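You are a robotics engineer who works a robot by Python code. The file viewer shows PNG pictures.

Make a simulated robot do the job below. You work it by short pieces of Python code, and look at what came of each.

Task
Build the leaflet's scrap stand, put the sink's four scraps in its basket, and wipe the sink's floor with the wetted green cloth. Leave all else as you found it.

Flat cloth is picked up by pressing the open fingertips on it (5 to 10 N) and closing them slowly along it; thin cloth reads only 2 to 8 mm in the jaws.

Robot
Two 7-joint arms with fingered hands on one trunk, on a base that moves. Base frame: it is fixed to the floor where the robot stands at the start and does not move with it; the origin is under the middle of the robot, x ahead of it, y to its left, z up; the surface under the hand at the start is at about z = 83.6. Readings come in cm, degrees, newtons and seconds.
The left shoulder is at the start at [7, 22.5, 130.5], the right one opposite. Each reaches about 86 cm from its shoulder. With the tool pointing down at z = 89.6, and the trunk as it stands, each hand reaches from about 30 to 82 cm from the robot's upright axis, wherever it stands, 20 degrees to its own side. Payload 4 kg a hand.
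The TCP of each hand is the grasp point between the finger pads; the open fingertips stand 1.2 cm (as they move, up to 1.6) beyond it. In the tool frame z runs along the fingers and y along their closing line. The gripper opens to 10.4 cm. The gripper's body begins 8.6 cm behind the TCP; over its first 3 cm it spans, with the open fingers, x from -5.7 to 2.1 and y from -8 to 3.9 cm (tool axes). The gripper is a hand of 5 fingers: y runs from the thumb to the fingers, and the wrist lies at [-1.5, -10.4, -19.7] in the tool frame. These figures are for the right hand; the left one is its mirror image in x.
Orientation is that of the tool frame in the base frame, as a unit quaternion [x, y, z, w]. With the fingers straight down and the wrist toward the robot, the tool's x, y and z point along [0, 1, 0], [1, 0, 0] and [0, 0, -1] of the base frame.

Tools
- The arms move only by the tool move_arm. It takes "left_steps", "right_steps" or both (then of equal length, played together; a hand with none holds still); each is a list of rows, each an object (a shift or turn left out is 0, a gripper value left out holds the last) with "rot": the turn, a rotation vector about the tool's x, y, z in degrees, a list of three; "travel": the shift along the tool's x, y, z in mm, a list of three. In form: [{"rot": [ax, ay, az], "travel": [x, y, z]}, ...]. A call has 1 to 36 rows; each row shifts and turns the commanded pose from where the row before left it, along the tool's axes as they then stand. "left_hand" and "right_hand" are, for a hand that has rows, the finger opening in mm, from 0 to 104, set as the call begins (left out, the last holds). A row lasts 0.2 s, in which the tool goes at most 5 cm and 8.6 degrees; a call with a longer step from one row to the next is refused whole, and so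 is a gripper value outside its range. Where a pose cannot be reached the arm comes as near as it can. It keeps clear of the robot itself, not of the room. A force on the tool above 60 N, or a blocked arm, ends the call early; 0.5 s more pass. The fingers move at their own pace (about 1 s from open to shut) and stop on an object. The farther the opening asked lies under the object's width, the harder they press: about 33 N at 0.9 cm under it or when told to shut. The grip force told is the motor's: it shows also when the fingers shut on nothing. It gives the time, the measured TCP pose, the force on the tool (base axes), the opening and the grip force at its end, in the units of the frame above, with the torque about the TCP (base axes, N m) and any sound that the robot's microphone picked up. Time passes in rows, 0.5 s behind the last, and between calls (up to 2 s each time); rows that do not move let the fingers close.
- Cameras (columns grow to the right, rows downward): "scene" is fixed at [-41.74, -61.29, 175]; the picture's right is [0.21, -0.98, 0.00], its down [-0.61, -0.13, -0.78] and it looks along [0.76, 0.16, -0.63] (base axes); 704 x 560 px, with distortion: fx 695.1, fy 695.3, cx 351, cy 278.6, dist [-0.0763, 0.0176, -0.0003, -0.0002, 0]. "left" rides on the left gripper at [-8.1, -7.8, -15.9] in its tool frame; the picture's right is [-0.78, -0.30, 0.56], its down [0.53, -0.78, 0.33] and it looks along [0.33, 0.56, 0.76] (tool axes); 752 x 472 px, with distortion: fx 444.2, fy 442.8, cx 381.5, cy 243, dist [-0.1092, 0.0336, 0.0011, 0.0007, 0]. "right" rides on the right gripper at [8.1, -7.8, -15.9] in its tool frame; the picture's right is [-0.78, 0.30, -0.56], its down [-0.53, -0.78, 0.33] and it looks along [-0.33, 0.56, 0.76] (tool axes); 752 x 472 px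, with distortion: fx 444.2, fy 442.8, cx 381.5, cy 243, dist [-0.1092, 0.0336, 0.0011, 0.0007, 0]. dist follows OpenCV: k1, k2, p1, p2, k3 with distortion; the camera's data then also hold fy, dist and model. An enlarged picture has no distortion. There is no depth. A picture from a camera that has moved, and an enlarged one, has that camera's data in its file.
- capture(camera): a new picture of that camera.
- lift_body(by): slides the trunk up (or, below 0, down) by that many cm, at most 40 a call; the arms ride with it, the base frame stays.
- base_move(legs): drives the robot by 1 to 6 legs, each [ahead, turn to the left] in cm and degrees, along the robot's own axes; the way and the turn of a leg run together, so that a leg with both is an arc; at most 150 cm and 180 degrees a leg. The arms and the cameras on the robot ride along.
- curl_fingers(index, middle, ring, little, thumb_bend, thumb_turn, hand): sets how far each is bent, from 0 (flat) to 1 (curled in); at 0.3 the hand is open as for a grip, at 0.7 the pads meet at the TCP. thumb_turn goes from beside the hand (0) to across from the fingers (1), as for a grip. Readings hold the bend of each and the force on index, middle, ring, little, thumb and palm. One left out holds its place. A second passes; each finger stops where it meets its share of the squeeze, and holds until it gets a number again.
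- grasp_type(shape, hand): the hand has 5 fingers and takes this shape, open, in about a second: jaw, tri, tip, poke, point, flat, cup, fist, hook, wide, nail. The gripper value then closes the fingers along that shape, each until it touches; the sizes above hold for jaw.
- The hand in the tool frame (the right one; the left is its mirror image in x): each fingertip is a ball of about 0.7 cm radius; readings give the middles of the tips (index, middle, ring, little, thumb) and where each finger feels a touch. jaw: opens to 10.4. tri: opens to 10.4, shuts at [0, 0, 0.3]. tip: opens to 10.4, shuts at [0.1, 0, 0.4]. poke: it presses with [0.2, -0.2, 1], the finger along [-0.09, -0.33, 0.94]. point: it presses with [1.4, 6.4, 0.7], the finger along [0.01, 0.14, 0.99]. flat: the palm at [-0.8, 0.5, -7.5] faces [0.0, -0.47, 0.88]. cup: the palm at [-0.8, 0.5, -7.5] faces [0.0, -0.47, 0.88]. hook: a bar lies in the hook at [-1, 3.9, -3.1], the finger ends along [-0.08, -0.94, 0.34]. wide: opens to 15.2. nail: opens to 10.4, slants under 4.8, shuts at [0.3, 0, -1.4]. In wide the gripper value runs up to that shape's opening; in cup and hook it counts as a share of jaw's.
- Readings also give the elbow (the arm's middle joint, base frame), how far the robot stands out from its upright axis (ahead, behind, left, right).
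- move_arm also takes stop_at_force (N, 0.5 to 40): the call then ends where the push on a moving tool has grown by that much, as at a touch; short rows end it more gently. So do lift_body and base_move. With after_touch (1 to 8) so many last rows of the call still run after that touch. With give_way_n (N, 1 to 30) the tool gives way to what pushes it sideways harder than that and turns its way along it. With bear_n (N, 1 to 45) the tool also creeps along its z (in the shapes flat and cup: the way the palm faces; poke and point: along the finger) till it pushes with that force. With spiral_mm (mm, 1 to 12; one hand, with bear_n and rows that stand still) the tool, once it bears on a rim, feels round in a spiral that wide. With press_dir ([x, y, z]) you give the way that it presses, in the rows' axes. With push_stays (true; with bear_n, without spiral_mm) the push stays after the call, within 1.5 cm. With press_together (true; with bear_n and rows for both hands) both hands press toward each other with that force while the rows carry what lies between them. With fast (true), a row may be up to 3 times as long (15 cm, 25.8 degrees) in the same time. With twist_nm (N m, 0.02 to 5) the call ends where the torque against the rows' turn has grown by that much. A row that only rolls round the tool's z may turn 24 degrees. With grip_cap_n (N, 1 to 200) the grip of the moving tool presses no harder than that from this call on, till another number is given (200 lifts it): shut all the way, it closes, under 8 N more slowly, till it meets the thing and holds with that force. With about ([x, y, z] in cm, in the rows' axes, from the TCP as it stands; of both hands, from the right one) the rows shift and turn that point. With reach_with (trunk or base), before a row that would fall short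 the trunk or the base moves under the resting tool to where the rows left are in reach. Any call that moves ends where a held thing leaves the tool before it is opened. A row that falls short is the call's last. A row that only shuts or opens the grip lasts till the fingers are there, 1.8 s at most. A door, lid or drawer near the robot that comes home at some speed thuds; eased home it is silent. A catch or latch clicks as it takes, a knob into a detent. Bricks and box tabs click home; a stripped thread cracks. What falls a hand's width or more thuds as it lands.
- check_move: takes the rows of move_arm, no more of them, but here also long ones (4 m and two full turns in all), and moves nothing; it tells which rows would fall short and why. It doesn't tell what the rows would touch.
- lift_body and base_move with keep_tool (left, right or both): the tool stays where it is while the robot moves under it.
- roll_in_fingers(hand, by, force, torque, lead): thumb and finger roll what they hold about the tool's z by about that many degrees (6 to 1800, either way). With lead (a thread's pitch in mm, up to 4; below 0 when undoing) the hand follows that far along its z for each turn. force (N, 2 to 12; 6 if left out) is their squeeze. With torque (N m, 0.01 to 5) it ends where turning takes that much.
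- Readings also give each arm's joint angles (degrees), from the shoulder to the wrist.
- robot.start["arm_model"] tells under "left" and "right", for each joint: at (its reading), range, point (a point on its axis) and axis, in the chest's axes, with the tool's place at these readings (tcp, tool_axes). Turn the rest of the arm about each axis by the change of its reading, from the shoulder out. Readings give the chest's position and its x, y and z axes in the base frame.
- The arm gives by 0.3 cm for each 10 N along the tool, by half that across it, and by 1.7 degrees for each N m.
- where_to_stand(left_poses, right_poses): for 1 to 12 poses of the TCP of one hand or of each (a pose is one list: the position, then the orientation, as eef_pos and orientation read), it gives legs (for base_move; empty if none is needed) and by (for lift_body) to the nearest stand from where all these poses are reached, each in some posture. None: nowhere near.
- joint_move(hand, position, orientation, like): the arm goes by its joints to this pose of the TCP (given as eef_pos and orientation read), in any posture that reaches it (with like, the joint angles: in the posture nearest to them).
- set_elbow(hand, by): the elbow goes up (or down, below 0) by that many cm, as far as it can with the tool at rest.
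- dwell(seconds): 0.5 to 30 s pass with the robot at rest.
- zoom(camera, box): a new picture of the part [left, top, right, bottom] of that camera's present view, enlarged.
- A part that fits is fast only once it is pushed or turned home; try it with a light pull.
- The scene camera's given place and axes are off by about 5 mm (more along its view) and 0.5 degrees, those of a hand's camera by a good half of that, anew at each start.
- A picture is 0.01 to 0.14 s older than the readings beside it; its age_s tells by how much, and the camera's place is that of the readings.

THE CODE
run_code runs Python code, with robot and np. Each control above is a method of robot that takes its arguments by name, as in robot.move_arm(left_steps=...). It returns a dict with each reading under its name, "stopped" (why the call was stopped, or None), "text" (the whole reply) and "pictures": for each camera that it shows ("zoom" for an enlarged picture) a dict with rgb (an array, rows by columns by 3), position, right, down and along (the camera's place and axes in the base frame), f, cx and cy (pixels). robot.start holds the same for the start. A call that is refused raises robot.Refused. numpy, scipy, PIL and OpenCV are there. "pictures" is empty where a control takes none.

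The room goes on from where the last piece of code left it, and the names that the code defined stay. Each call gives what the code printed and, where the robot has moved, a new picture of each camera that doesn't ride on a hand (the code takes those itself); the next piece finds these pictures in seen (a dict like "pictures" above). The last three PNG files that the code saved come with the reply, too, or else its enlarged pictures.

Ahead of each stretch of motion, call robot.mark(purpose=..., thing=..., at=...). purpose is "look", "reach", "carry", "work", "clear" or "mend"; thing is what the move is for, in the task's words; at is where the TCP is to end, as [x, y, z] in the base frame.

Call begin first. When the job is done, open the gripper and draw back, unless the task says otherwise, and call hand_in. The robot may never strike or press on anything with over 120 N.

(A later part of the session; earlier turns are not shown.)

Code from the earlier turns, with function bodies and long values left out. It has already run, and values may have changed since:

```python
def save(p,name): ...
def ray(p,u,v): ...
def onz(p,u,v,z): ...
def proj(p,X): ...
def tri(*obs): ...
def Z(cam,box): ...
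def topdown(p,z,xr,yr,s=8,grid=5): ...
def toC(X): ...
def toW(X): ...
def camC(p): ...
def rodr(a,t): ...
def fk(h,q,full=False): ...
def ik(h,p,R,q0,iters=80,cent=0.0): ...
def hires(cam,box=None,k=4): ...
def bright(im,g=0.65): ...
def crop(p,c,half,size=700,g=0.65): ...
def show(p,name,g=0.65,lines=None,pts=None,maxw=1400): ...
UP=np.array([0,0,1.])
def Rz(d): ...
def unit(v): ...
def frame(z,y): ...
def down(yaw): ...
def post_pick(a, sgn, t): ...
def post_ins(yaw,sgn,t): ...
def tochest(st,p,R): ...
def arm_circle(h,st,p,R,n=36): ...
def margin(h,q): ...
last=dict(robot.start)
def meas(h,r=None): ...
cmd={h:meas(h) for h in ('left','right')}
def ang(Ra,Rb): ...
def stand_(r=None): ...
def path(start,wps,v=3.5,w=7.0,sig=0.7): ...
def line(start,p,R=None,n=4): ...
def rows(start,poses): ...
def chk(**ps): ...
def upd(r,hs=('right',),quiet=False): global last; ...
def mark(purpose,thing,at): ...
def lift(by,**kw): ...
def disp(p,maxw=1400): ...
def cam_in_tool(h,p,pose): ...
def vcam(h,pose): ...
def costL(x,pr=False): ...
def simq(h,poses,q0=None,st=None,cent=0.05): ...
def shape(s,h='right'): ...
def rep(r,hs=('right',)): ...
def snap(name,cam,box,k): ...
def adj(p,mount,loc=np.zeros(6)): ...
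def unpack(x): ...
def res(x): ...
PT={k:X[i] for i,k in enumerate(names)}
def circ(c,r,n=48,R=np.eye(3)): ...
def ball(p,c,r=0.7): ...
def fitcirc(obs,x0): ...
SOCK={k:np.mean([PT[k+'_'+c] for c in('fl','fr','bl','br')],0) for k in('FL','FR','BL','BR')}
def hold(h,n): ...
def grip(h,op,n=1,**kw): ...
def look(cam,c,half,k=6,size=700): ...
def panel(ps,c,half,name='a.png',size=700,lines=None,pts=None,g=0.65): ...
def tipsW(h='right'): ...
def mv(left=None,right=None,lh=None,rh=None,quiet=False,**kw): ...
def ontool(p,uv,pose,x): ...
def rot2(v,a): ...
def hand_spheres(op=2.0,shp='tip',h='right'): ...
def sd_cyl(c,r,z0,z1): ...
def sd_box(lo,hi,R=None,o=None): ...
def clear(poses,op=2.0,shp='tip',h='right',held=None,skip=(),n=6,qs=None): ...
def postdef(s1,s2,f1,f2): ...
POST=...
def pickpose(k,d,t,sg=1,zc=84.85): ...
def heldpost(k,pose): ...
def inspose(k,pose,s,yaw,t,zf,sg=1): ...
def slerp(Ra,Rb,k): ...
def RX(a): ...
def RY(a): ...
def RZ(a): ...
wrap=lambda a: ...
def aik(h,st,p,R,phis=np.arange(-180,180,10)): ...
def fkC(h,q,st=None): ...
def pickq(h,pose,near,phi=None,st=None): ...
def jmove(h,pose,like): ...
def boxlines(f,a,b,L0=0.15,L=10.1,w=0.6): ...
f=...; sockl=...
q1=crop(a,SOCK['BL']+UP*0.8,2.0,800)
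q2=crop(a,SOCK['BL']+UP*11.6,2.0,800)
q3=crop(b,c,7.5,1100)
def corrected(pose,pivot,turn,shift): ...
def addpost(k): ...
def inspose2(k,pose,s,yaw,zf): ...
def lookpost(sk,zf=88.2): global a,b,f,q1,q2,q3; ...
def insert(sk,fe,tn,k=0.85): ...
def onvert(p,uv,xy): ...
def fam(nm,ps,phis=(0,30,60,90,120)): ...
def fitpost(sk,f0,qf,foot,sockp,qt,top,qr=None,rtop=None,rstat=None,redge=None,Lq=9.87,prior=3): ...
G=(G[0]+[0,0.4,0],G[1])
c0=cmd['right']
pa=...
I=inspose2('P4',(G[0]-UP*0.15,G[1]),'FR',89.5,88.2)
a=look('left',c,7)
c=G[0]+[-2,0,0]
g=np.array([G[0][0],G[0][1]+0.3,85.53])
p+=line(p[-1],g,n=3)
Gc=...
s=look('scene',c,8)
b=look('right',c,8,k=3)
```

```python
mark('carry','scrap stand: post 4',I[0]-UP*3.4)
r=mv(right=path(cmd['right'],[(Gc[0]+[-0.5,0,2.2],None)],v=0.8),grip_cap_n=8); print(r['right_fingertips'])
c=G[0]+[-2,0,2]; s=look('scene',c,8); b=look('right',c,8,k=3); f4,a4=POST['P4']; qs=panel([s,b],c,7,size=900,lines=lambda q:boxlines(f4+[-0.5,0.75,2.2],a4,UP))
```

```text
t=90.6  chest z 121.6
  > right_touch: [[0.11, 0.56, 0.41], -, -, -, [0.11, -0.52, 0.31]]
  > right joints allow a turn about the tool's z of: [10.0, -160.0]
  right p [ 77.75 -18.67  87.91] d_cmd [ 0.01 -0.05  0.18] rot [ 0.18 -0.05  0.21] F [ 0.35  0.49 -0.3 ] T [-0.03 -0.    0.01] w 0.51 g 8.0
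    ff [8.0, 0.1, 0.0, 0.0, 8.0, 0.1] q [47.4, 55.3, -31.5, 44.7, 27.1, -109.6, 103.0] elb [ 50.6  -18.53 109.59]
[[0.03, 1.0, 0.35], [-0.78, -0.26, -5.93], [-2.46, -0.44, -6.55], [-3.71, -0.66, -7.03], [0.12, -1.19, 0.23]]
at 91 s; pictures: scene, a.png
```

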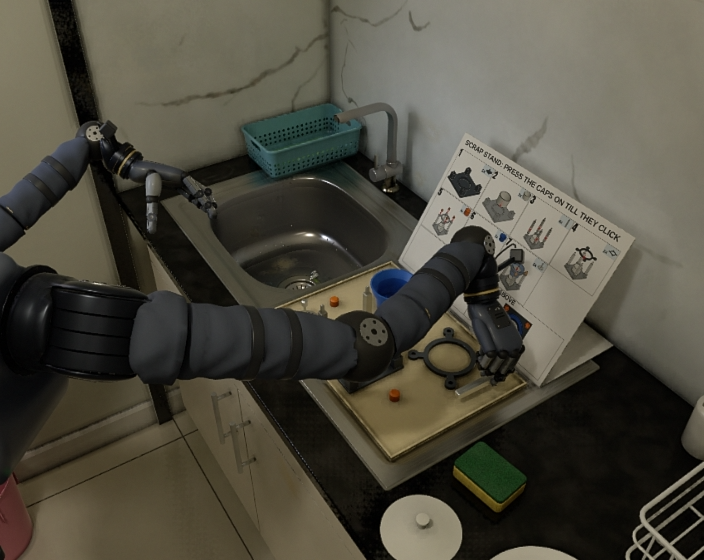

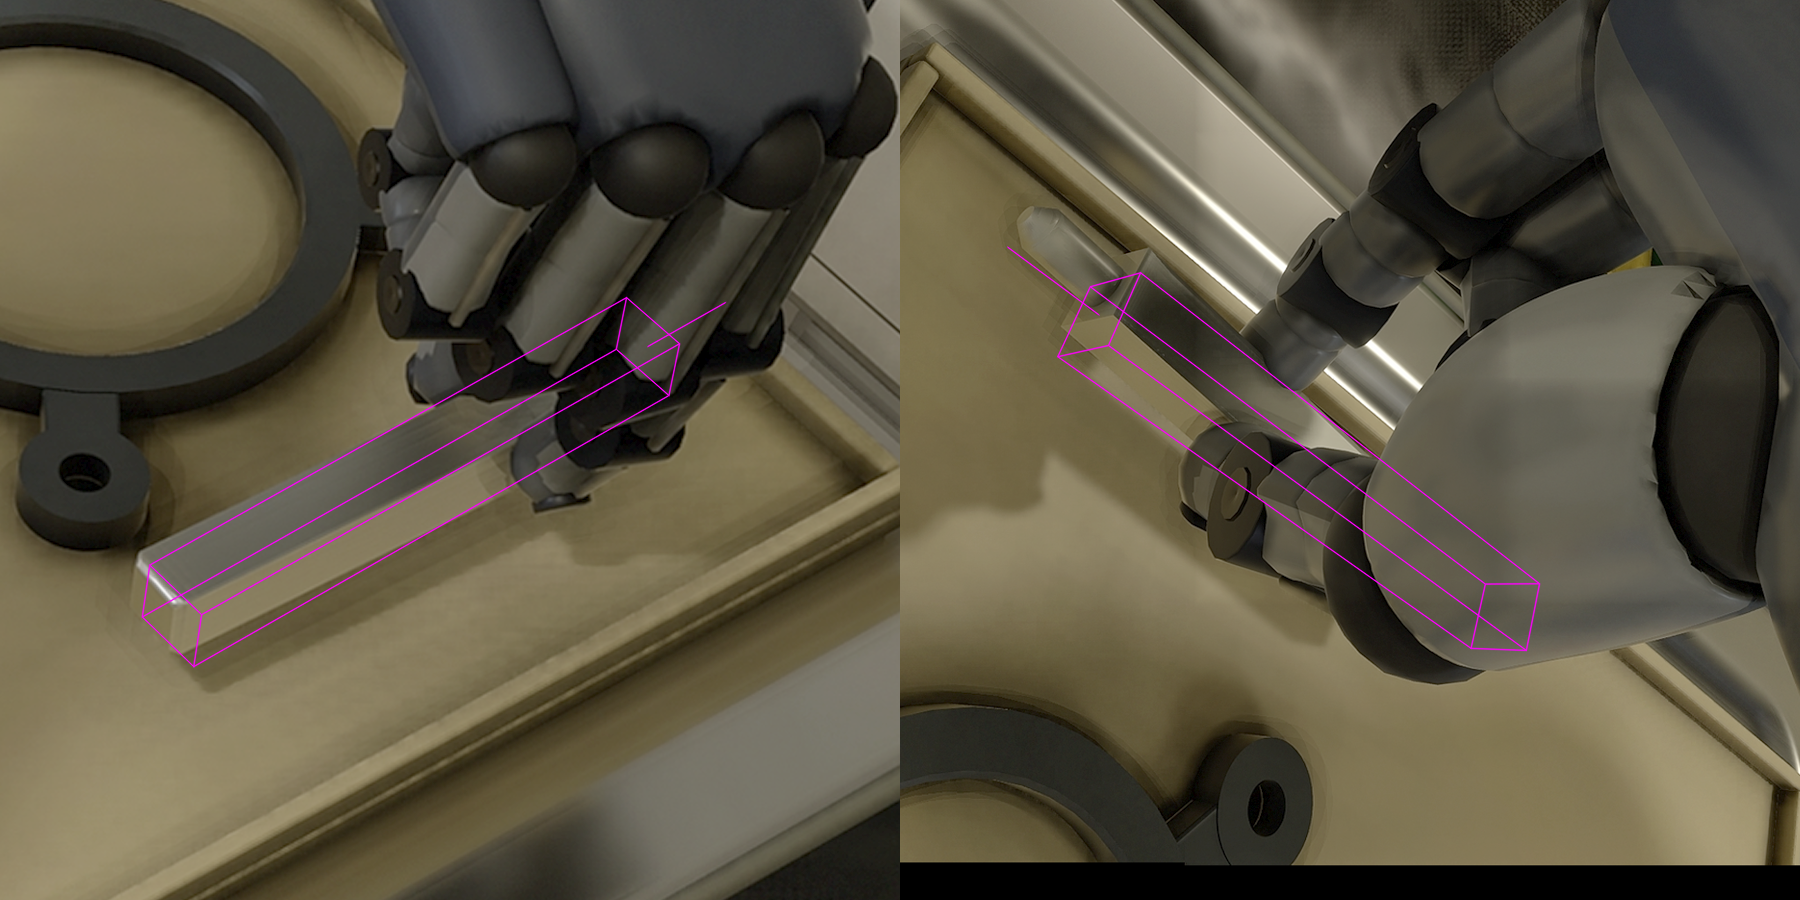

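```python
POST['P4']=(f4+[-0.05,1.0,0],unit([1,-0.03,0]))
I=inspose2('P4',(Gc[0]+[0,0,-0.1],Gc[1]),'FR',89.5,88.3); I=(I[0]+UP*0.15,I[1]); c0=cmd['right']
pb=path(c0,[(G[0]+[-3,0,5.5],slerp(G[1],I[1],0.08)),(np.array([67,-17,97.5]),slerp(G[1],I[1],0.5)),(np.array([58.5,-11,98.]),slerp(G[1],I[1],0.92)),(I[0]+UP*2,I[1]),(I[0],I[1],0.4)],w=7.5)
qs=simq('right',pb,cent=0.0); print(qs[::3].round()); print(clear(pb,1.0,held=heldpost('P4',Gc),qs=qs))
t=chk(right=pb)['text']; print(t[:200])
if t.startswith('every'):
    r=mv(right=pb); print(r['right_fingertips']); lookpost('FR',88.3)
```

```text
[[  45.   57.  -30.   49.   29. -111.  104.    0.]
 [   6.   79.   -7.   86.   54.  -99.  118.    0.]
 [ -31.   60.   44.  109.   44.  -93.  106.    0.]
 [ -36.   41.   58.  121.   48.  -77.   88.    0.]
 [ -39.   26.   61.  123.   65.  -57.   64.    0.]
 [ -36.   16.   58.  118.   94.  -49.   28.    0.]
 [ -29.   12.   53.  113.  102.  -50.   12.    0.]]
[('sFR', (1.19, 'held', 19)), ('counter', (2.31, 'held', 0)), ('rimR', (2.66, 'f0tip', 0)), ('cup', (2.85, 'held', 19)), ('plate', (3.4, 'held', 19)), ('ring', (3.79, 'thumbtip', 0))]
every row is in reach
right fingertips at the last pose, as now bent (base frame): [[37.6, -46.1, 95.5], [32.2, -49.7, 95.8], [31.5, -50.3, 94.2], [30.8, -50.7, 93.1], [36.0, -44.6, 95.4]]
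t=95.0  chest z 121.3
  > right_touch: [[0.14, 0.55, 0.4], -, -, -, [-0.01, -0.64, 0.29]]
  > right joints allow a turn about the tool's z of: [50.0, -120.0]
  right p [58.24 -6.51 95.45] d_cmd [ 0.05 -0.13 -0.03] rot [-0.    0.02 -0.18] F [-0.28  0.14 -0.6 ] T [-0.01  0.04 -0.01] w 0.59 g 7.9
    ff [7.5, 0.1, 0.1, 0.0, 7.5, 0.1] q [119.2, 138.2, -142.9, 112.5, 0.4, 19.7, 133.1] elb [ 22.96 -41.13 108.52]
[[0.03, 1.0, 0.35], [-0.78, -0.26, -5.93], [-2.46, -0.44, -6.55], [-3.71, -0.66, -7.03], [-0.1, -1.09, 0.21]]
at 95 s; pictures: scene, a.png, c.png
```

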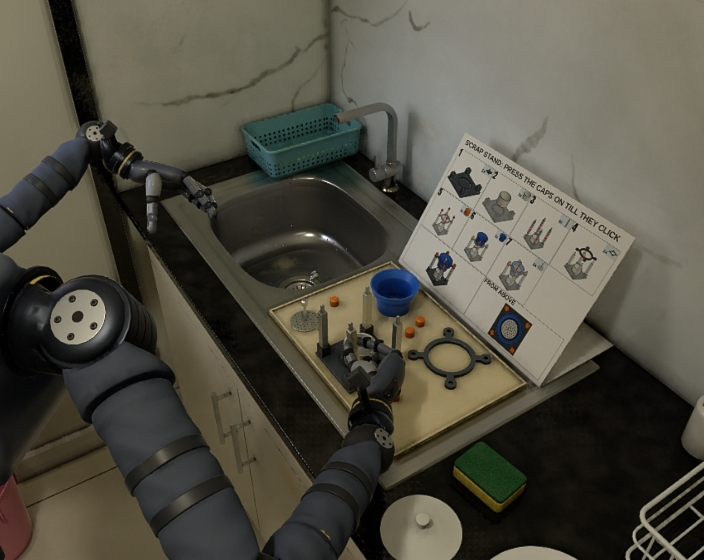

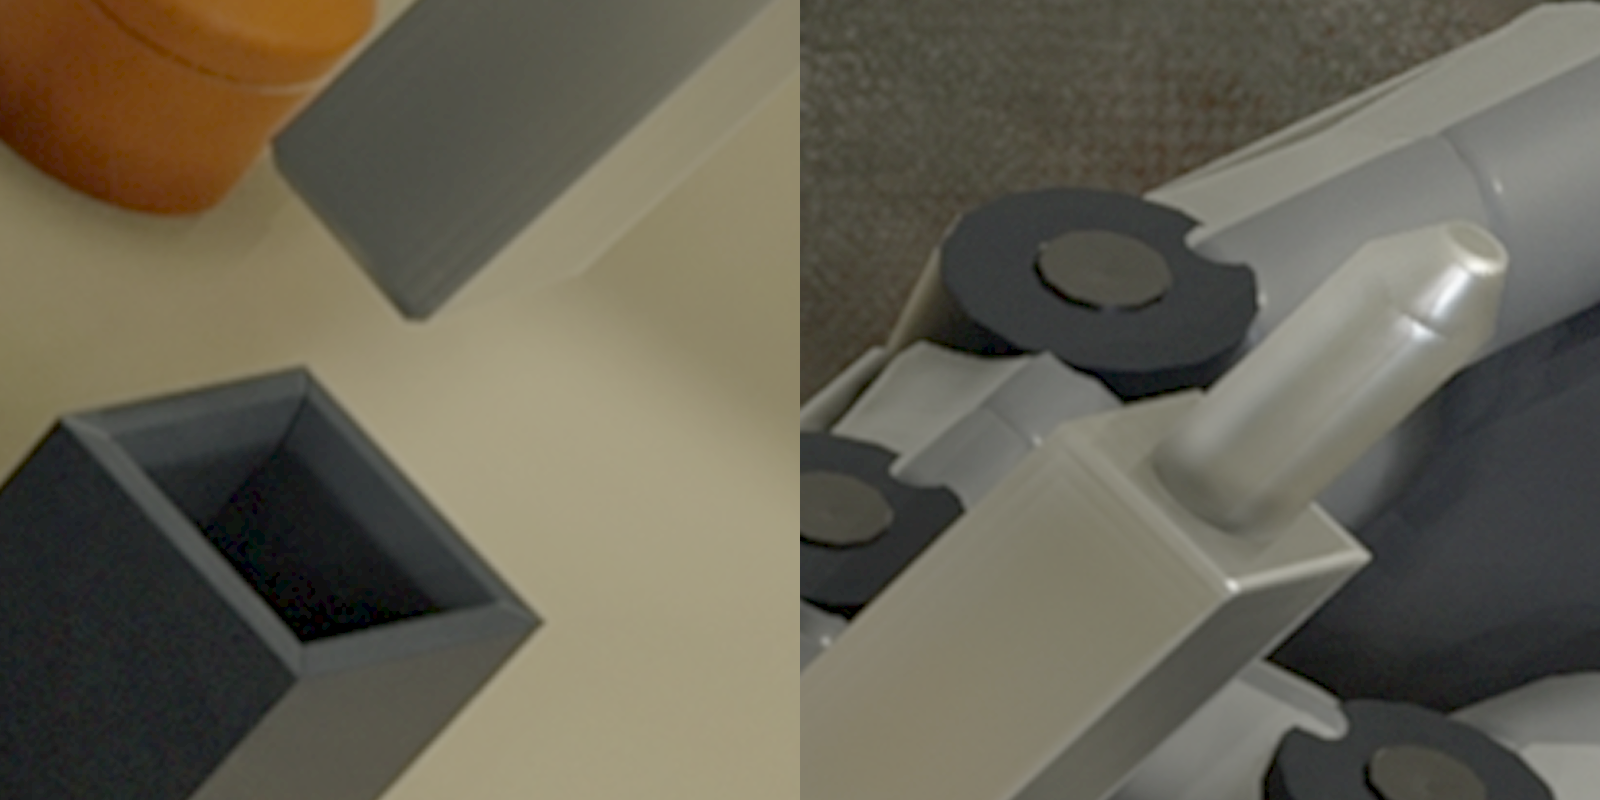

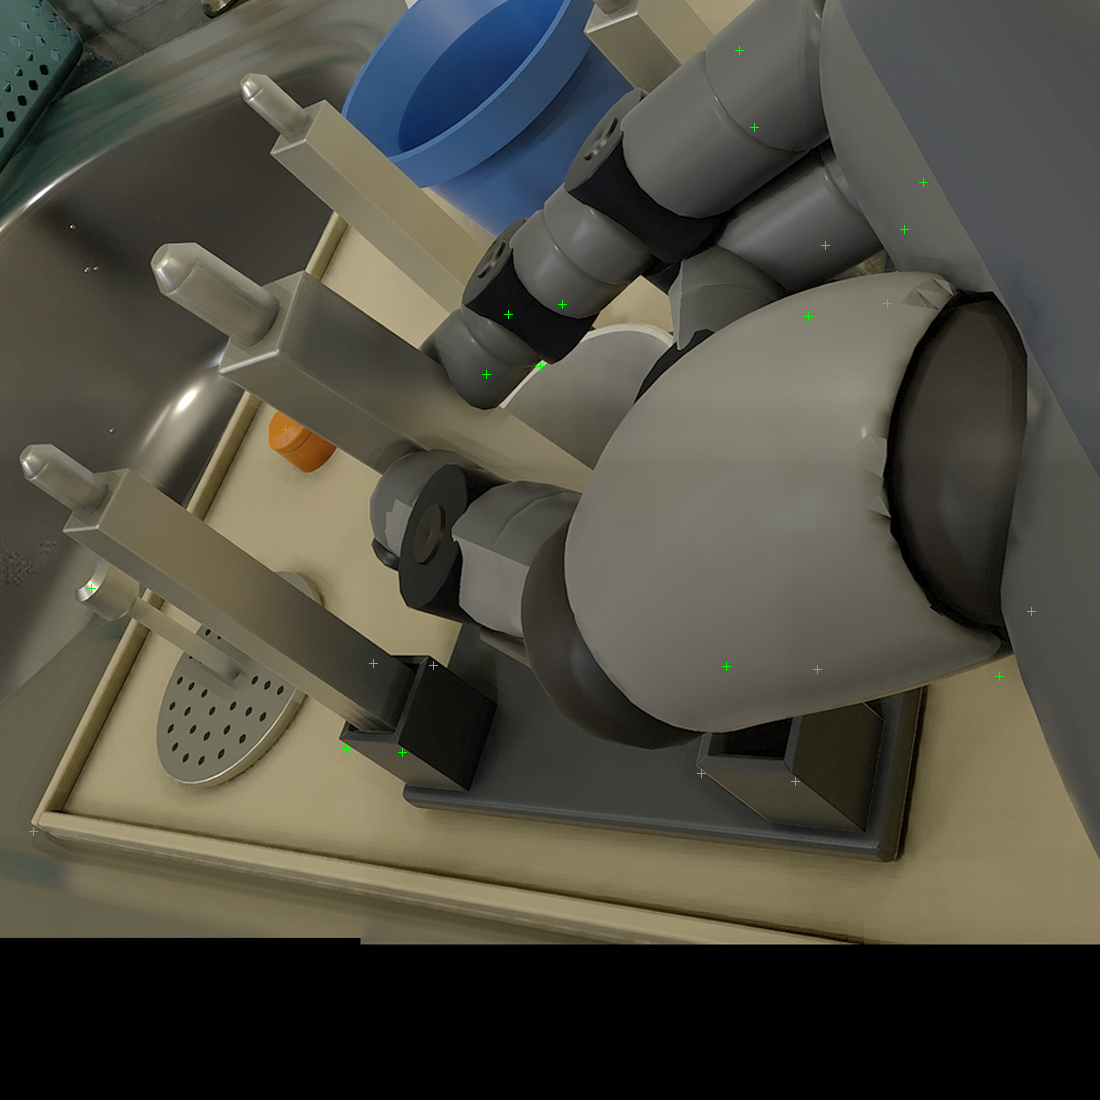

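```python
fe,tn=fitpost('FR',f,q1,dict(bl=(271,148),fl=(422,314),fr=(582,272)),dict(bl=(60,418),br=(306,365),fr=(543,622),fl=(298,680)),q2,dict(bl=(266,427),fl=(432,587),fr=(571,555)),
  q3,dict(fl=(220,371),fr=(276,353),br=(304,272)),[(PT['FR_fl'],(695,765)),(PT['FR_fr'],(793,772)),(PT['FL_fl'],(339,738)),(PT['FL_fr'],(397,743)),(PT['FL_br'],(429,657))],dict(fl=(379,473),br=(590,468),fr=(415,447)))
tgt=np.array([*SOCK['FR'][:2],87.4]); c1=corrected(cmd['right'],fe,tn*0.95,tgt-fe); p=line(cmd['right'],*c1,n=3); p+=line(p[-1],c1[0]-UP*3.0,n=11)
print(chk(right=p)['text'][:200])
```

```text
foot - socket [ 0.72 -0.27  1.29] +- [0.02 0.04 0.03] turn [-0.85 -5.67  3.38] +- [0.25 0.11 0.63] len 9.875878149121501 rms 0.76 cam [-0.   -0.04  0.06  0.16  0.08 -0.07  0.03 -0.09]
every row is in reach
right fingertips at the last pose, as now bent (base frame): [[37.6, -46.0, 91.5], [32.1, -49.3, 91.8], [31.2, -49.7, 90.3], [30.5, -49.9, 89.2], [36.1, -44.5, 91.5]]
at 95 s; pictures: scene
```

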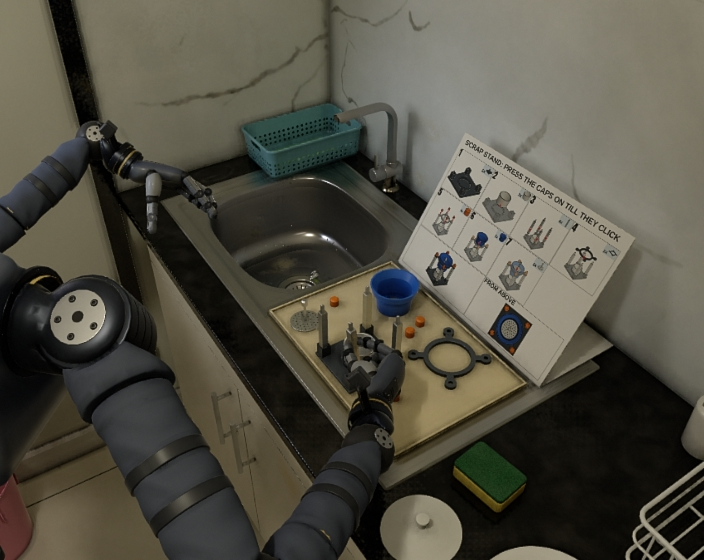

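```python
tgt=np.array([*SOCK['FR'][:2],87.55]); c1=corrected(cmd['right'],fe,tn,tgt-fe); p=line(cmd['right'],*c1,n=4); p+=line(p[-1],c1[0]-UP*3.15,n=12)
r=mv(right=p,stop_at_force=5); zf=87.55+cmd['right'][0][2]-c1[0][2]; print('foot z',zf,r['right_fingertips'])
c=SOCK['FR']+UP*3.5; a=look('left',c,8); qs=panel([a],c,7.5,size=900,lines=lambda q:[(sockl('FR'),(0,255,0))])
```

```text
t=98.6  chest z 121.6
  > right_touch: [[0.11, 0.52, 0.4], -, -, -, [0.08, -0.57, 0.3]]
  > right joints allow a turn about the tool's z of: [50.0, 0.0]
  right p [58.24 -6.32 91.77] d_cmd [ 0.09 -0.13  0.15] rot [-0.08 -0.06  0.05] F [0.35 0.64 4.1 ] T [ 0.   -0.03 -0.04] w 0.66 g 7.8
    ff [9.1, 0.0, 0.0, 0.0, 8.0, 0.0] q [127.3, 145.4, -146.6, 109.8, -24.7, 18.7, 155.5] elb [ 20.51 -38.98 104.2 ]
foot z 84.39999999999999 [[0.03, 1.0, 0.35], [-0.78, -0.26, -5.93], [-2.46, -0.44, -6.55], [-3.71, -0.66, -7.03], [0.06, -1.08, 0.31]]
at 99 s; pictures: scene, a.png
```

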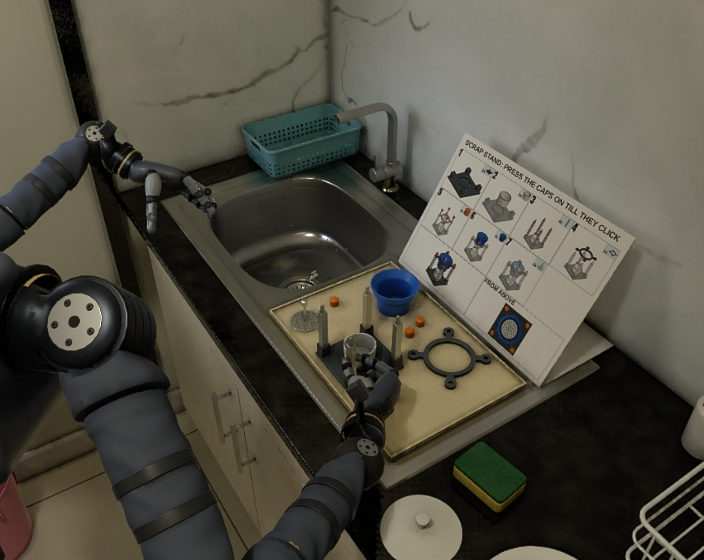

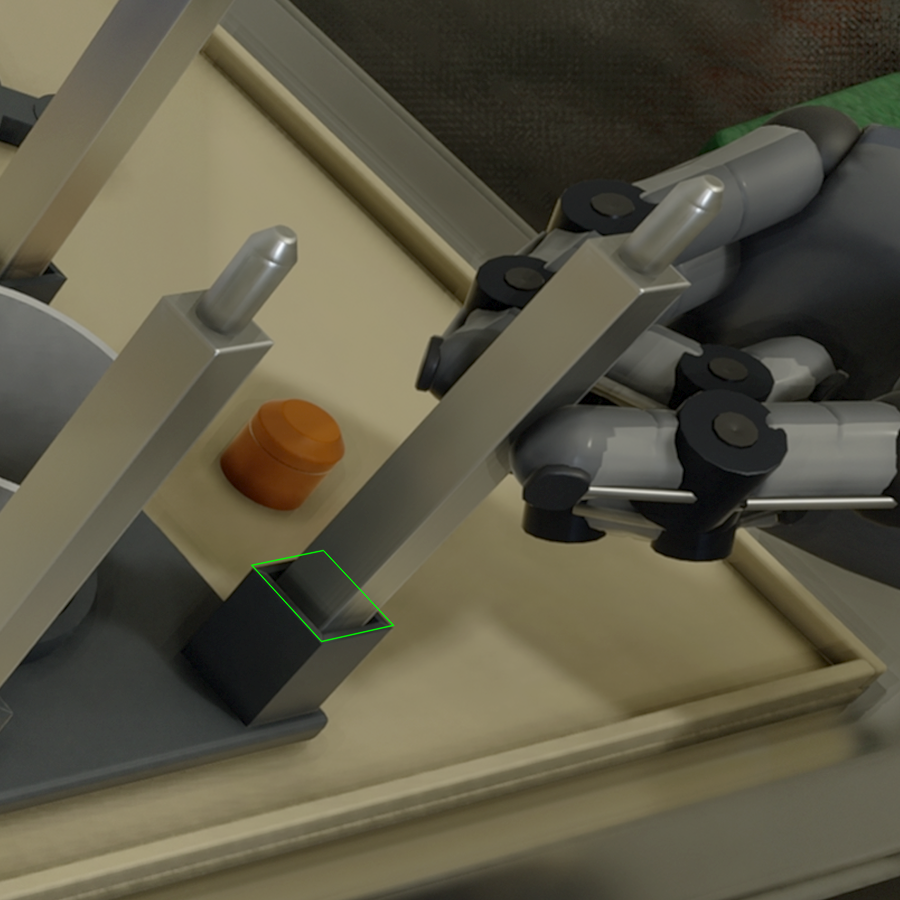

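```python
addpost('FR'); print(onvert(qs[0],(643,290),SOCK['FR'][:2]+[-.59,.59]))
st=stand_(); RC=np.mean([PT['hole%d'%i] for i in (1,2,3,4)],0); print(RC); CEN=np.array([62.89,-0.97,0])
def fam(nm,ps,phis=(30,60,90,120),st=None,h='right'):
    o=aik(h,st or stand_(),*ps,phis=phis); o=o[o[:,6]<0]; print(nm); print(np.round(o).astype(int) if len(o) else None)
for yaw in (7.4,97.4):
    Gx=(np.array([RC[0],RC[1],85.4]),down(yaw)); fam('pick %g'%yaw,Gx); print(clear([Gx],10.4,'tri',skip=('ring','counter'),n=4))
    Ix=(CEN+UP*98,down(yaw-7.9)); fam('place',Ix); print(clear([(CEN+UP*96.2,Ix[1])],10.4,'tri',n=3))
```

```text
(array([57.42, -5.05, 94.79]), np.float64(0.24305878227806588))
[77.   -9.19 84.74]
pick 7.4
[[ 30   7  36  26  88  22 -74  13  41]
 [ 60  -2  56  11  88  36 -64  33  51]
 [ 90  -1  76 -12  88  46 -50  53  56]
 [120 -64  99  29  88  51 -34  74   2]]
[('leaflet', (1.84, 'f1tip', 0)), ('plate', (3.33, 'thumbtip', 0)), ('postBR', (3.36, 'wrist', 0)), ('sBR', (3.4, 'thumb', 0))]
place
[[  30   10   35   16  125   14 -112   38    3]
 [  60    3   61    7  125   34 -101   64   14]
 [  90   10   87  -15  125   47  -83   85   19]
 [ 120  -17  113   -4  125   54  -62  103   19]]
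[('postBL', (2.24, 'f0', 0)), ('postBR', (2.36, 'f1', 0)), ('postFL', (3.27, 'thumbtip', 0))]
pick 97.4
[[  30   36   50   12   38   66  -95  -94   20]
 [  60   37   59  -17   38   94  -85  -92   30]
 [  90   50   67  -57   38  123  -76  -95   36]
 [ 120   74   68 -108   38  154  -69 -103   10]]
[('cap3', (1.58, 'f0tip', 0)), ('cap2', (2.69, 'f1tip', 0)), ('leaflet', (5.12, 'f3', 0)), ('rimR', (5.57, 'thumbtip', 0))]
place
[[  30   12   44   28  101   72 -105  -44   10]
 [  60   -3   64   21  101   91  -82  -40   33]
 [  90  -52   85   48  101  111  -59  -45   14]
 [  90  128   95 -132  101  111  -59  -45   15]
 [ 120   -4  108  -21  101  142  -39  -64   22]]
[('postFL', (2.25, 'f0', 0)), ('postBL', (2.37, 'f1', 0)), ('postBR', (3.28, 'thumbtip', 0))]
at 99 s; pictures: none, as the robot has not moved
```

```python
c0=cmd['right']; ret=(c0[0]+[0,-5,4.5],c0[1])
for yaw in (7.4,97.4):
    G=(np.array([RC[0],RC[1],88]),down(yaw))
    pa=path(c0,[(c0[0]+[0,-3,2.2],c0[1],0.6),(np.array([60,-14,99.]),slerp(c0[1],G[1],0.15)),(np.array([73,-14,97.]),slerp(c0[1],G[1],0.75)),(G[0]+[0,0,4],G[1]),(G[0],G[1],0.5)],w=7.8)
    back=path(G,[(G[0]+UP*11,G[1]),(CEN+UP*99,down(yaw-8))])
    for cent in (0.02,):
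        qs=simq('right',pa+back,cent=cent); print(yaw,cent); print(qs[::4].round())
    print(chk(right=(pa+back)[::2])['text'][:260])
    qa=pickq('right',ret,np.array(last['right_joint angles']))
    e0=(np.array([75,-11,99.]),G[1]); qb=pickq('right',e0,np.array([37,59,-17,60,70,-85,-40]),62)
    qq=np.linspace(qa,qb,13); ps=[fkC('right',q) for q in qq]; print(qa,qb); print(np.array([p for p,_ in ps]).T); print(clear(ps,10.4,'tri',qs=qq,n=4))
```

```text
7.4 0.02
[[ 126.  144. -144.  111.  -32.   19.  164.    1.]
 [  99.  134. -126.  113.   -1.   19.  144.    0.]
 [  48.  117.  -86.  107.   11.    8.  137.    0.]
 [ -23.  125.  -33.   97.   27.   -5.  129.    0.]
 [ -45.  123.  -13.   90.   44.  -15.  109.    0.]
 [ -33.  123.  -18.   93.   64.  -17.   87.    0.]
 [ -12.  120.  -18.  111.   62.  -40.   89.    0.]
 [ -14.  111.   -4.  125.   55.  -64.  101.    0.]]
every row is in reach
right fingertips at the last pose, as now bent (base frame): [[44.5, -45.8, 98.5], [43.0, -45.5, 104.8], [41.7, -46.6, 105.4], [40.7, -47.3, 105.9], [43.0, -44.3, 98.6]]
[ 117.7   145.02 -135.25  111.57  -21.72   23.88  160.  ] [ -9.72  66.58  27.3  100.08  47.57 -78.82  34.87]
[[ 58.14  64.16  69.55  74.11  77.67  80.19  81.79  82.64  82.87  82.43  81.13  78.72  75.  ]
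 [-11.17 -16.65 -18.88 -18.01 -14.84 -10.55  -6.28  -2.92  -1.04  -0.92  -2.61  -6.03 -10.99]
 [ 96.14 100.94 107.02 113.01 117.86 120.94 122.06 121.24 118.69 114.68 109.65 104.19  99.02]]
[('postBR', (4.85, 'f0tip', 0)), ('lid', (6.02, 'wrist', 0)), ('postFR', (6.12, 'thumbtip', 0)), ('sponge', (6.19, 'palm', 0))]
97.4 0.02
[[ 126.  144. -144.  111.  -32.   19.  164.    1.]
 [ 107.  133. -131.  104.   -3.   33.  139.    0.]
 [  90.  112. -119.   84.    4.   53.  120.    0.]
 [  73.   96. -101.   63.   -8.   68.  108.    0.]
 [  70.   82.  -86.   49.  -34.   76.   97.    0.]
 [  66.   72.  -81.   43.  -46.   73.   86.    0.]
 [  64.   73.  -77.   45.  -48.   74.   88.    0.]
 [  70.   84.  -73.   68.  -56.   74.  107.    0.]
 [  63.   94.  -70.  101.  -63.   55.  132.    0.]]
every row is in reach
right fingertips at the last pose, as now bent (base frame): [[44.5, -44.8, 98.5], [44.3, -46.2, 104.8], [45.3, -47.6, 105.4], [46.0, -48.6, 105.9], [43.0, -46.2, 98.6]]
[ 117.7   145.02 -135.25  111.57  -21.72   23.88  160.  ] [ 31.26  72.05  -8.63  57.78 100.45 -93.36 -76.16]
[[ 58.14  65.6   72.23  77.77  82.08  85.16  87.06  87.76  87.23  85.47  82.63  79.01  75.02]
 [-11.17 -18.51 -24.65 -29.08 -31.65 -32.44 -31.64 -29.48 -26.25 -22.33 -18.18 -14.25 -11.  ]
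 [ 96.14  99.   103.46 108.53 113.06 116.1  117.08 115.98 113.2  109.45 105.46 101.84  99.02]]
[('postBR', (4.85, 'f0tip', 0)), ('lid', (6.02, 'wrist', 0)), ('postFR', (6.12, 'thumbtip', 0)), ('sponge', (6.19, 'palm', 0))]
at 99 s; pictures: scene
```

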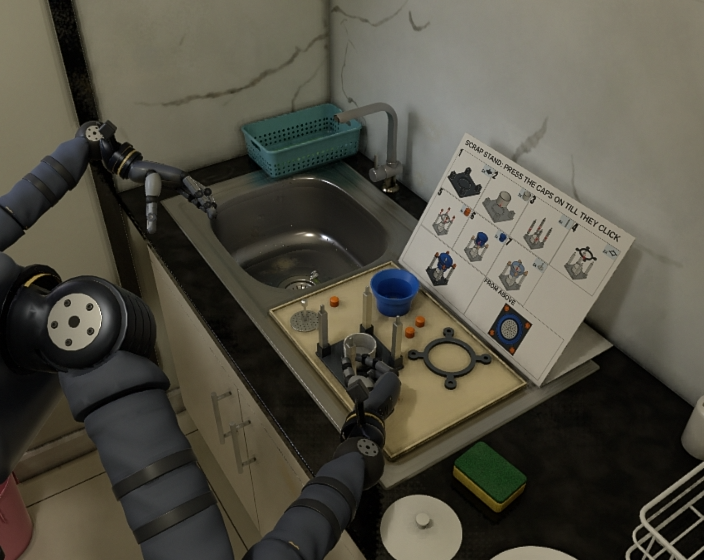

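```python
G=(np.array([RC[0],RC[1],85.5]),down(97.4))
pa=path(c0,[(c0[0]+[0,-3,2.2],c0[1],0.6),(np.array([60,-14,99.]),slerp(c0[1],G[1],0.15)),(np.array([73,-14,97.]),slerp(c0[1],G[1],0.75)),(G[0]+[0,0,6],G[1]),(G[0]+UP*3,G[1],0.5)],w=7.8)
qs=simq('right',pa,cent=0.02); print(clear(pa[3:],2.8,qs=qs[3:],n=4)); t=chk(right=pa)['text']; print(t[:200])
if t.startswith('every'):
    mark('clear','scrap stand: post 4',c0[0]+[0,-3,2])
    mark('reach','scrap stand: ring',G[0])
    r=mv(right=hold('right',2)+pa,rh=30)
    shape('tri'); print(tipsW()[[0,1,4]])
    c=RC+UP*1.5; a=look('left',c,9,k=5); b=look('right',c,9,k=2.5)
    qs=panel([a,b],c,8,size=900,lines=lambda q:[circ(RC,4.77)]+[(ball(q,t),(0,255,0)) for t in tipsW()[[0,1,4]]],pts=[PT['hole%d'%i] for i in (1,2,3,4)])
```

```text
[('ring', (2.65, 'thumbtip', 18)), ('counter', (3.4, 'thumbtip', 18)), ('postFR', (3.79, 'thumbtip', 0)), ('postBR', (5.59, 'f0tip', 7))]
every row is in reach
right fingertips at the last pose, as now bent (base frame): [[48.4, -60.1, 88.1], [48.4, -61.6, 94.4], [49.7, -62.8, 95.0], [50.5, -63.7, 95.5], [47.2, -61.8, 88.2]]
t=105.8  chest z 121.5
  > right joints allow a turn about the tool's z of: [50.0, -20.0]
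  right p [77.   -9.18 88.43] d_cmd [ 0.01  0.01 -0.07] rot [ 0.    0.   -0.21] F [0.28 0.14 0.  ] T [-0.02  0.01  0.02] w 2.95 g 0.2
    ff [0.0, 0.0, 0.1, 0.0, 0.0, 0.0] q [87.0, 70.3, -122.2, 42.7, -23.3, 68.4, 78.8] elb [ 51.28 -23.62 119.93]
t=106.7  chest z 121.5
  right p [77.03 -9.16 88.38] d_cmd [ 0.04  0.02 -0.12] rot [ 0.    0.   -0.21] F [ 0.49  0.49 -0.6 ] T [-0.    0.01  0.01] w 9.49 g 0.0
    ff [0.0, 0.1, 0.1, 0.0, 0.1, 0.1] q [86.9, 70.2, -122.2, 42.5, -23.1, 68.5, 78.7] elb [ 51.33 -23.64 119.66]
tips [[0.78, 5.58, 0.29], [-0.95, 5.51, 0.4], [-2.48, -0.65, -5.44], [-3.61, -0.86, -6.17], [-0.06, -5.91, 0.24]] bend [0.32, 0.34, 0.95, 0.96, 0.34, 0.98]
[[ 75.56  -3.73  88.09]
 [ 77.29  -3.58  87.98]
 [ 77.83 -15.02  88.14]]
at 107 s; pictures: scene, a.png
```

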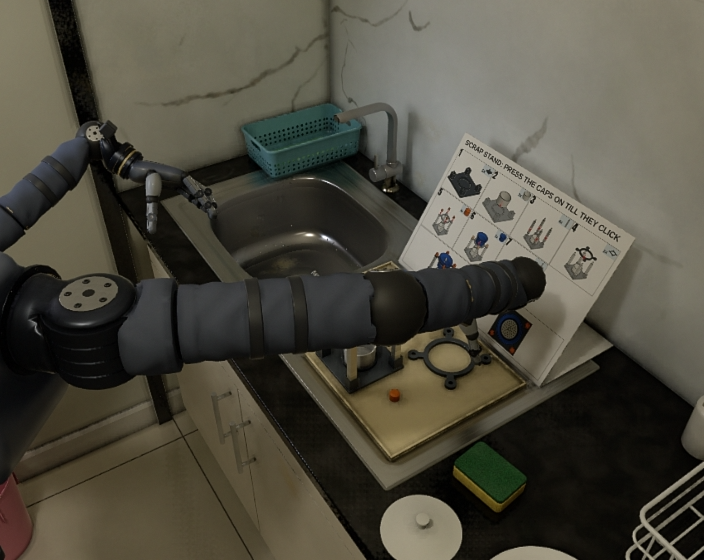

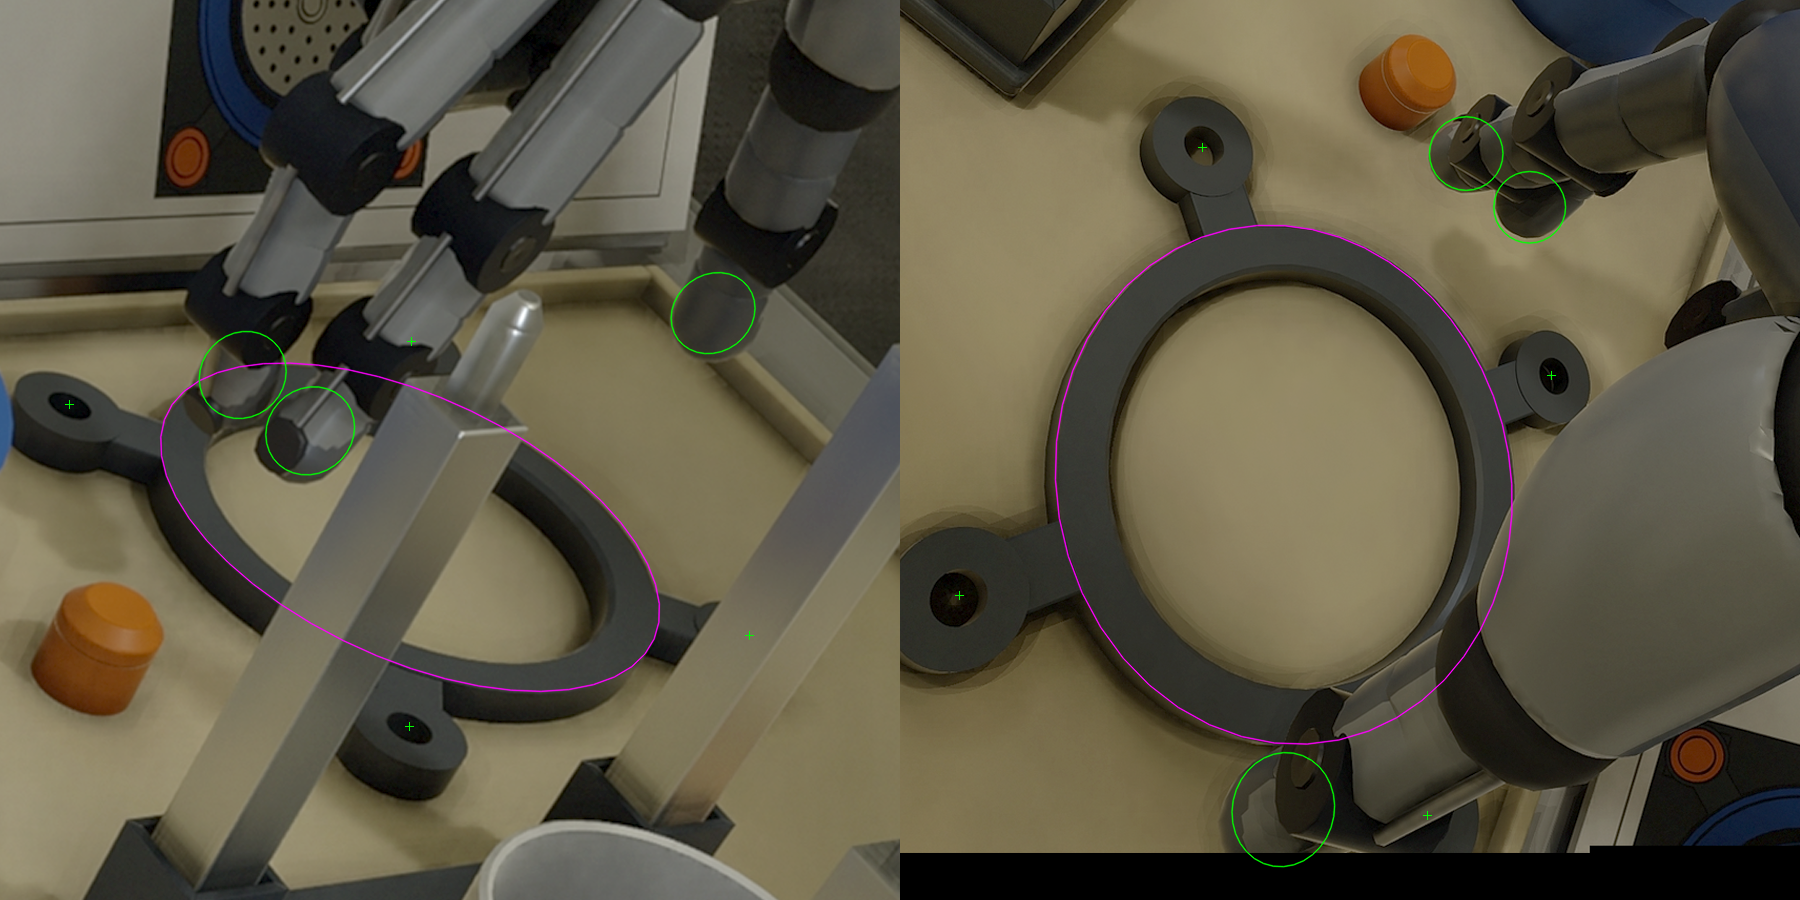

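```python
g=np.array([RC[0]+0.03,RC[1]+0.02,85.1])
p=line(cmd['right'],g+UP*0.9,n=4); p+=line(p[-1],g,n=5)
r=mv(right=p,rh=104,stop_at_force=2.5); print(r['right_fingertips'],tipsW()[[0,1,4]])
if cmd['right'][0][2]<85.55:
    r=grip('right',0,n=3,grip_cap_n=9); print(r['right_fingertips'])
    Gc=cmd['right']
c=RC+UP*0.5; a=look('left',c,9,k=5); b=look('right',c,9,k=2.5)
qs=panel([a,b],c,8,size=900,lines=lambda q:[circ(RC,4.77)],pts=[PT['hole%d'%i] for i in (1,2,3,4)])
```

```text
t=109.5 STOPPED: stopped in row 9 (right hand): the force on the tool changed by as much as was asked; the commanded pose now lies on the row's line, as far along as the tool got chest z 121.5
  > right_touch: [-, [-1.16, 6.15, 1.12], -, -, -]
  > right joints allow a turn about the tool's z of: [40.0, -10.0]
  > stopped in row 9 (right hand): the force on the tool changed by as much as was asked; the commanded pose now lies on the row's line, as far along as the tool got
  right p [77.2  -9.22 85.21] d_cmd [ 0.17 -0.05  0.  ] rot [ 0.15 -0.05 -0.21] F [0.42 0.   0.3 ] T [ 0.08  0.01 -0.02] w 10.3 g 0.1
    ff [0.0, 0.9, 0.0, 0.0, 0.1, 0.1] q [79.4, 67.2, -120.2, 37.5, -18.1, 68.1, 74.5] elb [ 51.81 -21.98 118.12]
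[[0.78, 5.58, 0.29], [-0.93, 5.79, 0.39], [-2.48, -0.65, -5.44], [-3.61, -0.86, -6.17], [-0.06, -5.91, 0.24]] [[ 75.73  -3.78  84.93]
 [ 77.4   -3.36  84.84]
 [ 78.   -15.08  84.96]]
t=110.8  chest z 121.5
  > left_mean force: [0.19, 0.01, -0.13]
  > right_mean force: [-0.18, 0.04, 1.31]
  > right_touch: [[0.83, 4.61, 0.51], [-0.79, 4.71, 0.47], -, -, [0.03, -4.66, 0.49]]
  > right joints allow a turn about the tool's z of: [40.0, -10.0]
  right p [77.12 -9.18 85.48] d_cmd [ 0.09 -0.01  0.27] rot [ 0.21  0.1  -0.32] F [ 0.42 -0.71  1.9 ] T [0.03 0.   0.05] w 9.2 g 8.7
    ff [1.7, 5.2, 0.0, 0.0, 7.1, 0.0] q [79.5, 67.2, -120.2, 37.6, -18.2, 68.1, 74.6] elb [ 51.76 -22.33 117.75]
[[0.92, 5.27, 0.45], [-0.91, 5.1, 0.42], [-2.51, -0.66, -5.87], [-3.67, -0.77, -6.51], [0.03, -5.22, 0.28]]
at 111 s; pictures: scene, a.png
```

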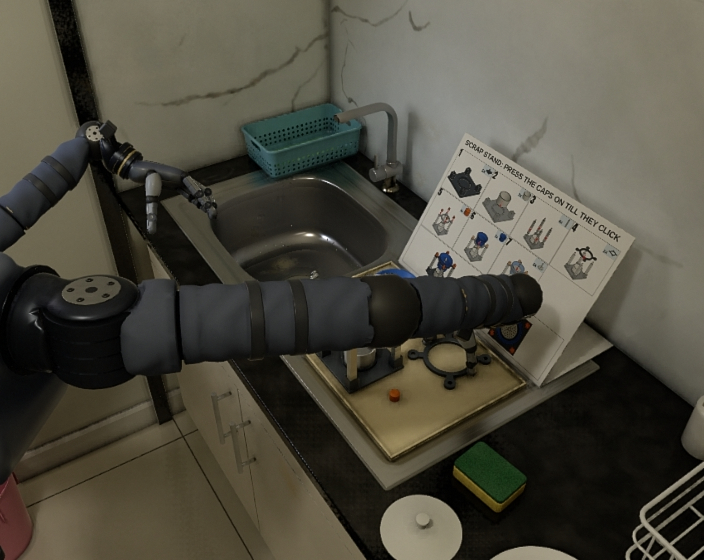

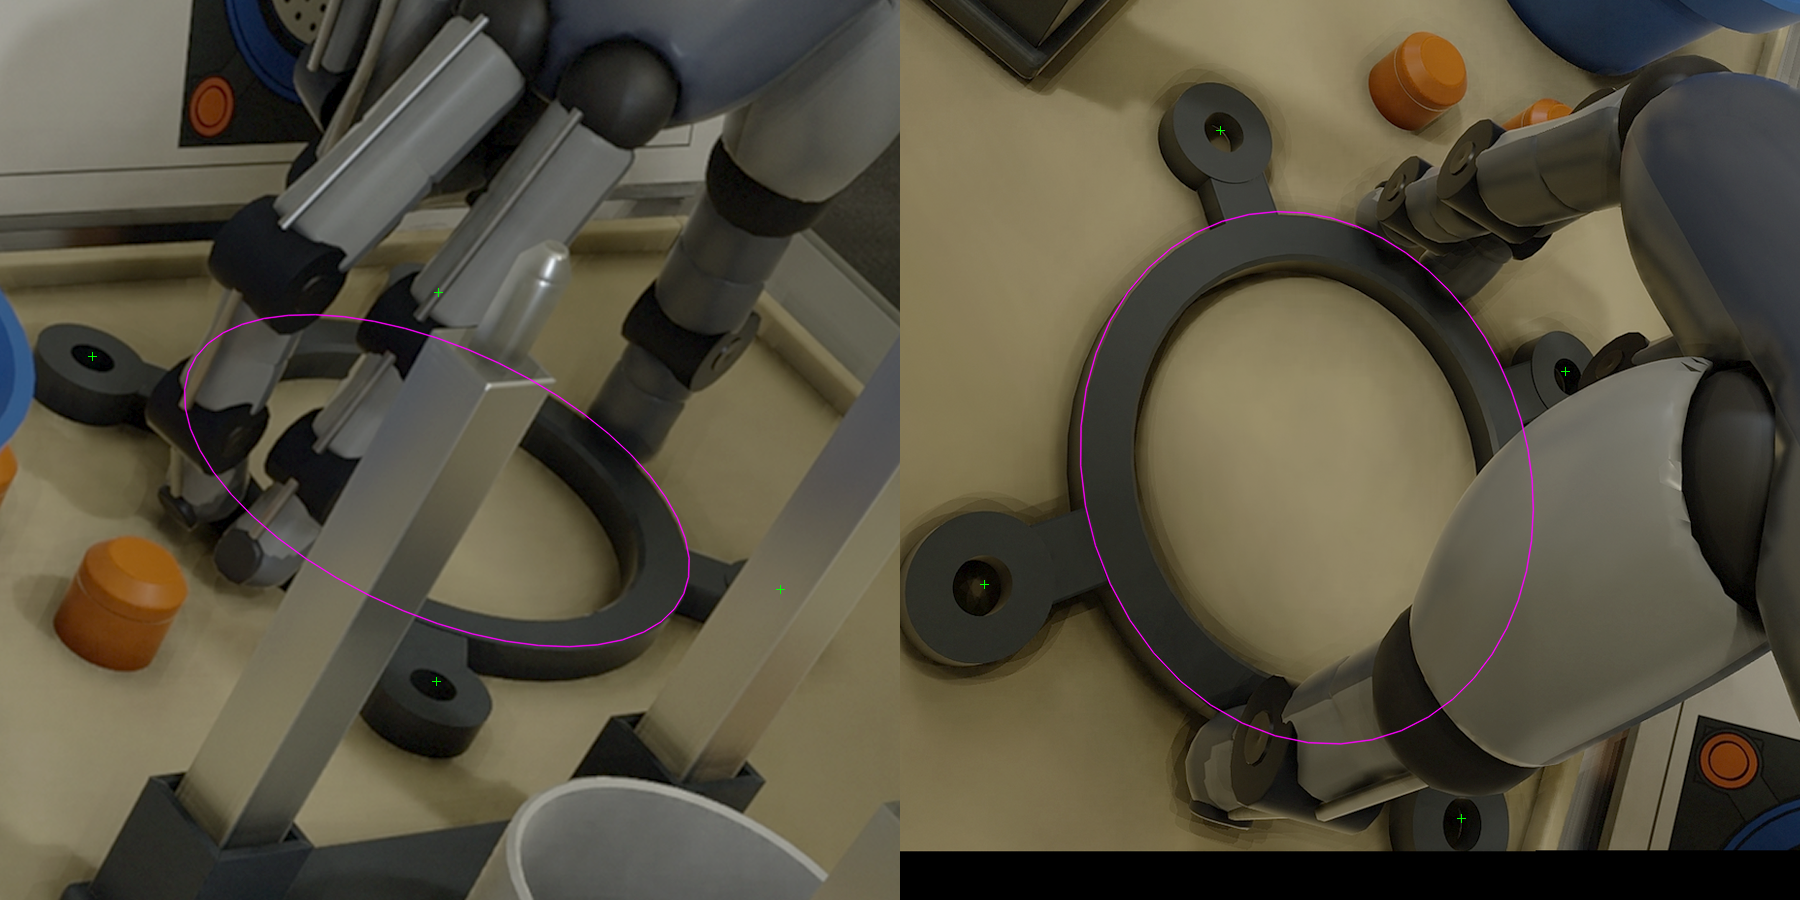

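```python
mark('carry','scrap stand: ring',CEN+UP*96.1)
r=mv(right=path(cmd['right'],[(Gc[0]+[0,0,2],None)],v=1.0)); print(r['right_fingertips'])
c=RC+UP*2.5; a=look('left',c,9,k=5); b=look('right',c,9,k=2.5)
qs=panel([a,b],c,8,size=900,lines=lambda q:[circ(RC+UP*1.9,4.77)],pts=[PT['hole%d'%i]+UP*1.9 for i in (1,2,3,4)])
```

```text
t=112.2 STOPPED: stopped in row 5 (right hand): the held thing left the tool; the commanded pose is now the measured one chest z 121.5
  > right joints allow a turn about the tool's z of: [40.0, -10.0]
  > stopped in row 5 (right hand): the held thing left the tool; the commanded pose is now the measured one
  right p [77.15 -9.01 86.51] d_cmd [0. 0. 0.] rot [0. 0. 0.] F [ 0.85 -0.57  0.2 ] T [ 0.02 -0.01 -0.02] w 7.49 g 0.1
    ff [0.1, 0.0, 0.1, 0.0, 0.1, 0.0] q [82.6, 69.0, -120.6, 40.8, -21.0, 67.6, 76.7] elb [ 51.26 -22.93 118.71]
[[0.75, 4.85, 0.71], [-0.94, 3.76, 0.42], [-2.5, -0.67, -5.57], [-3.7, -0.85, -6.19], [0.06, -4.15, 0.34]]
at 117 s; pictures: scene, a.png
```

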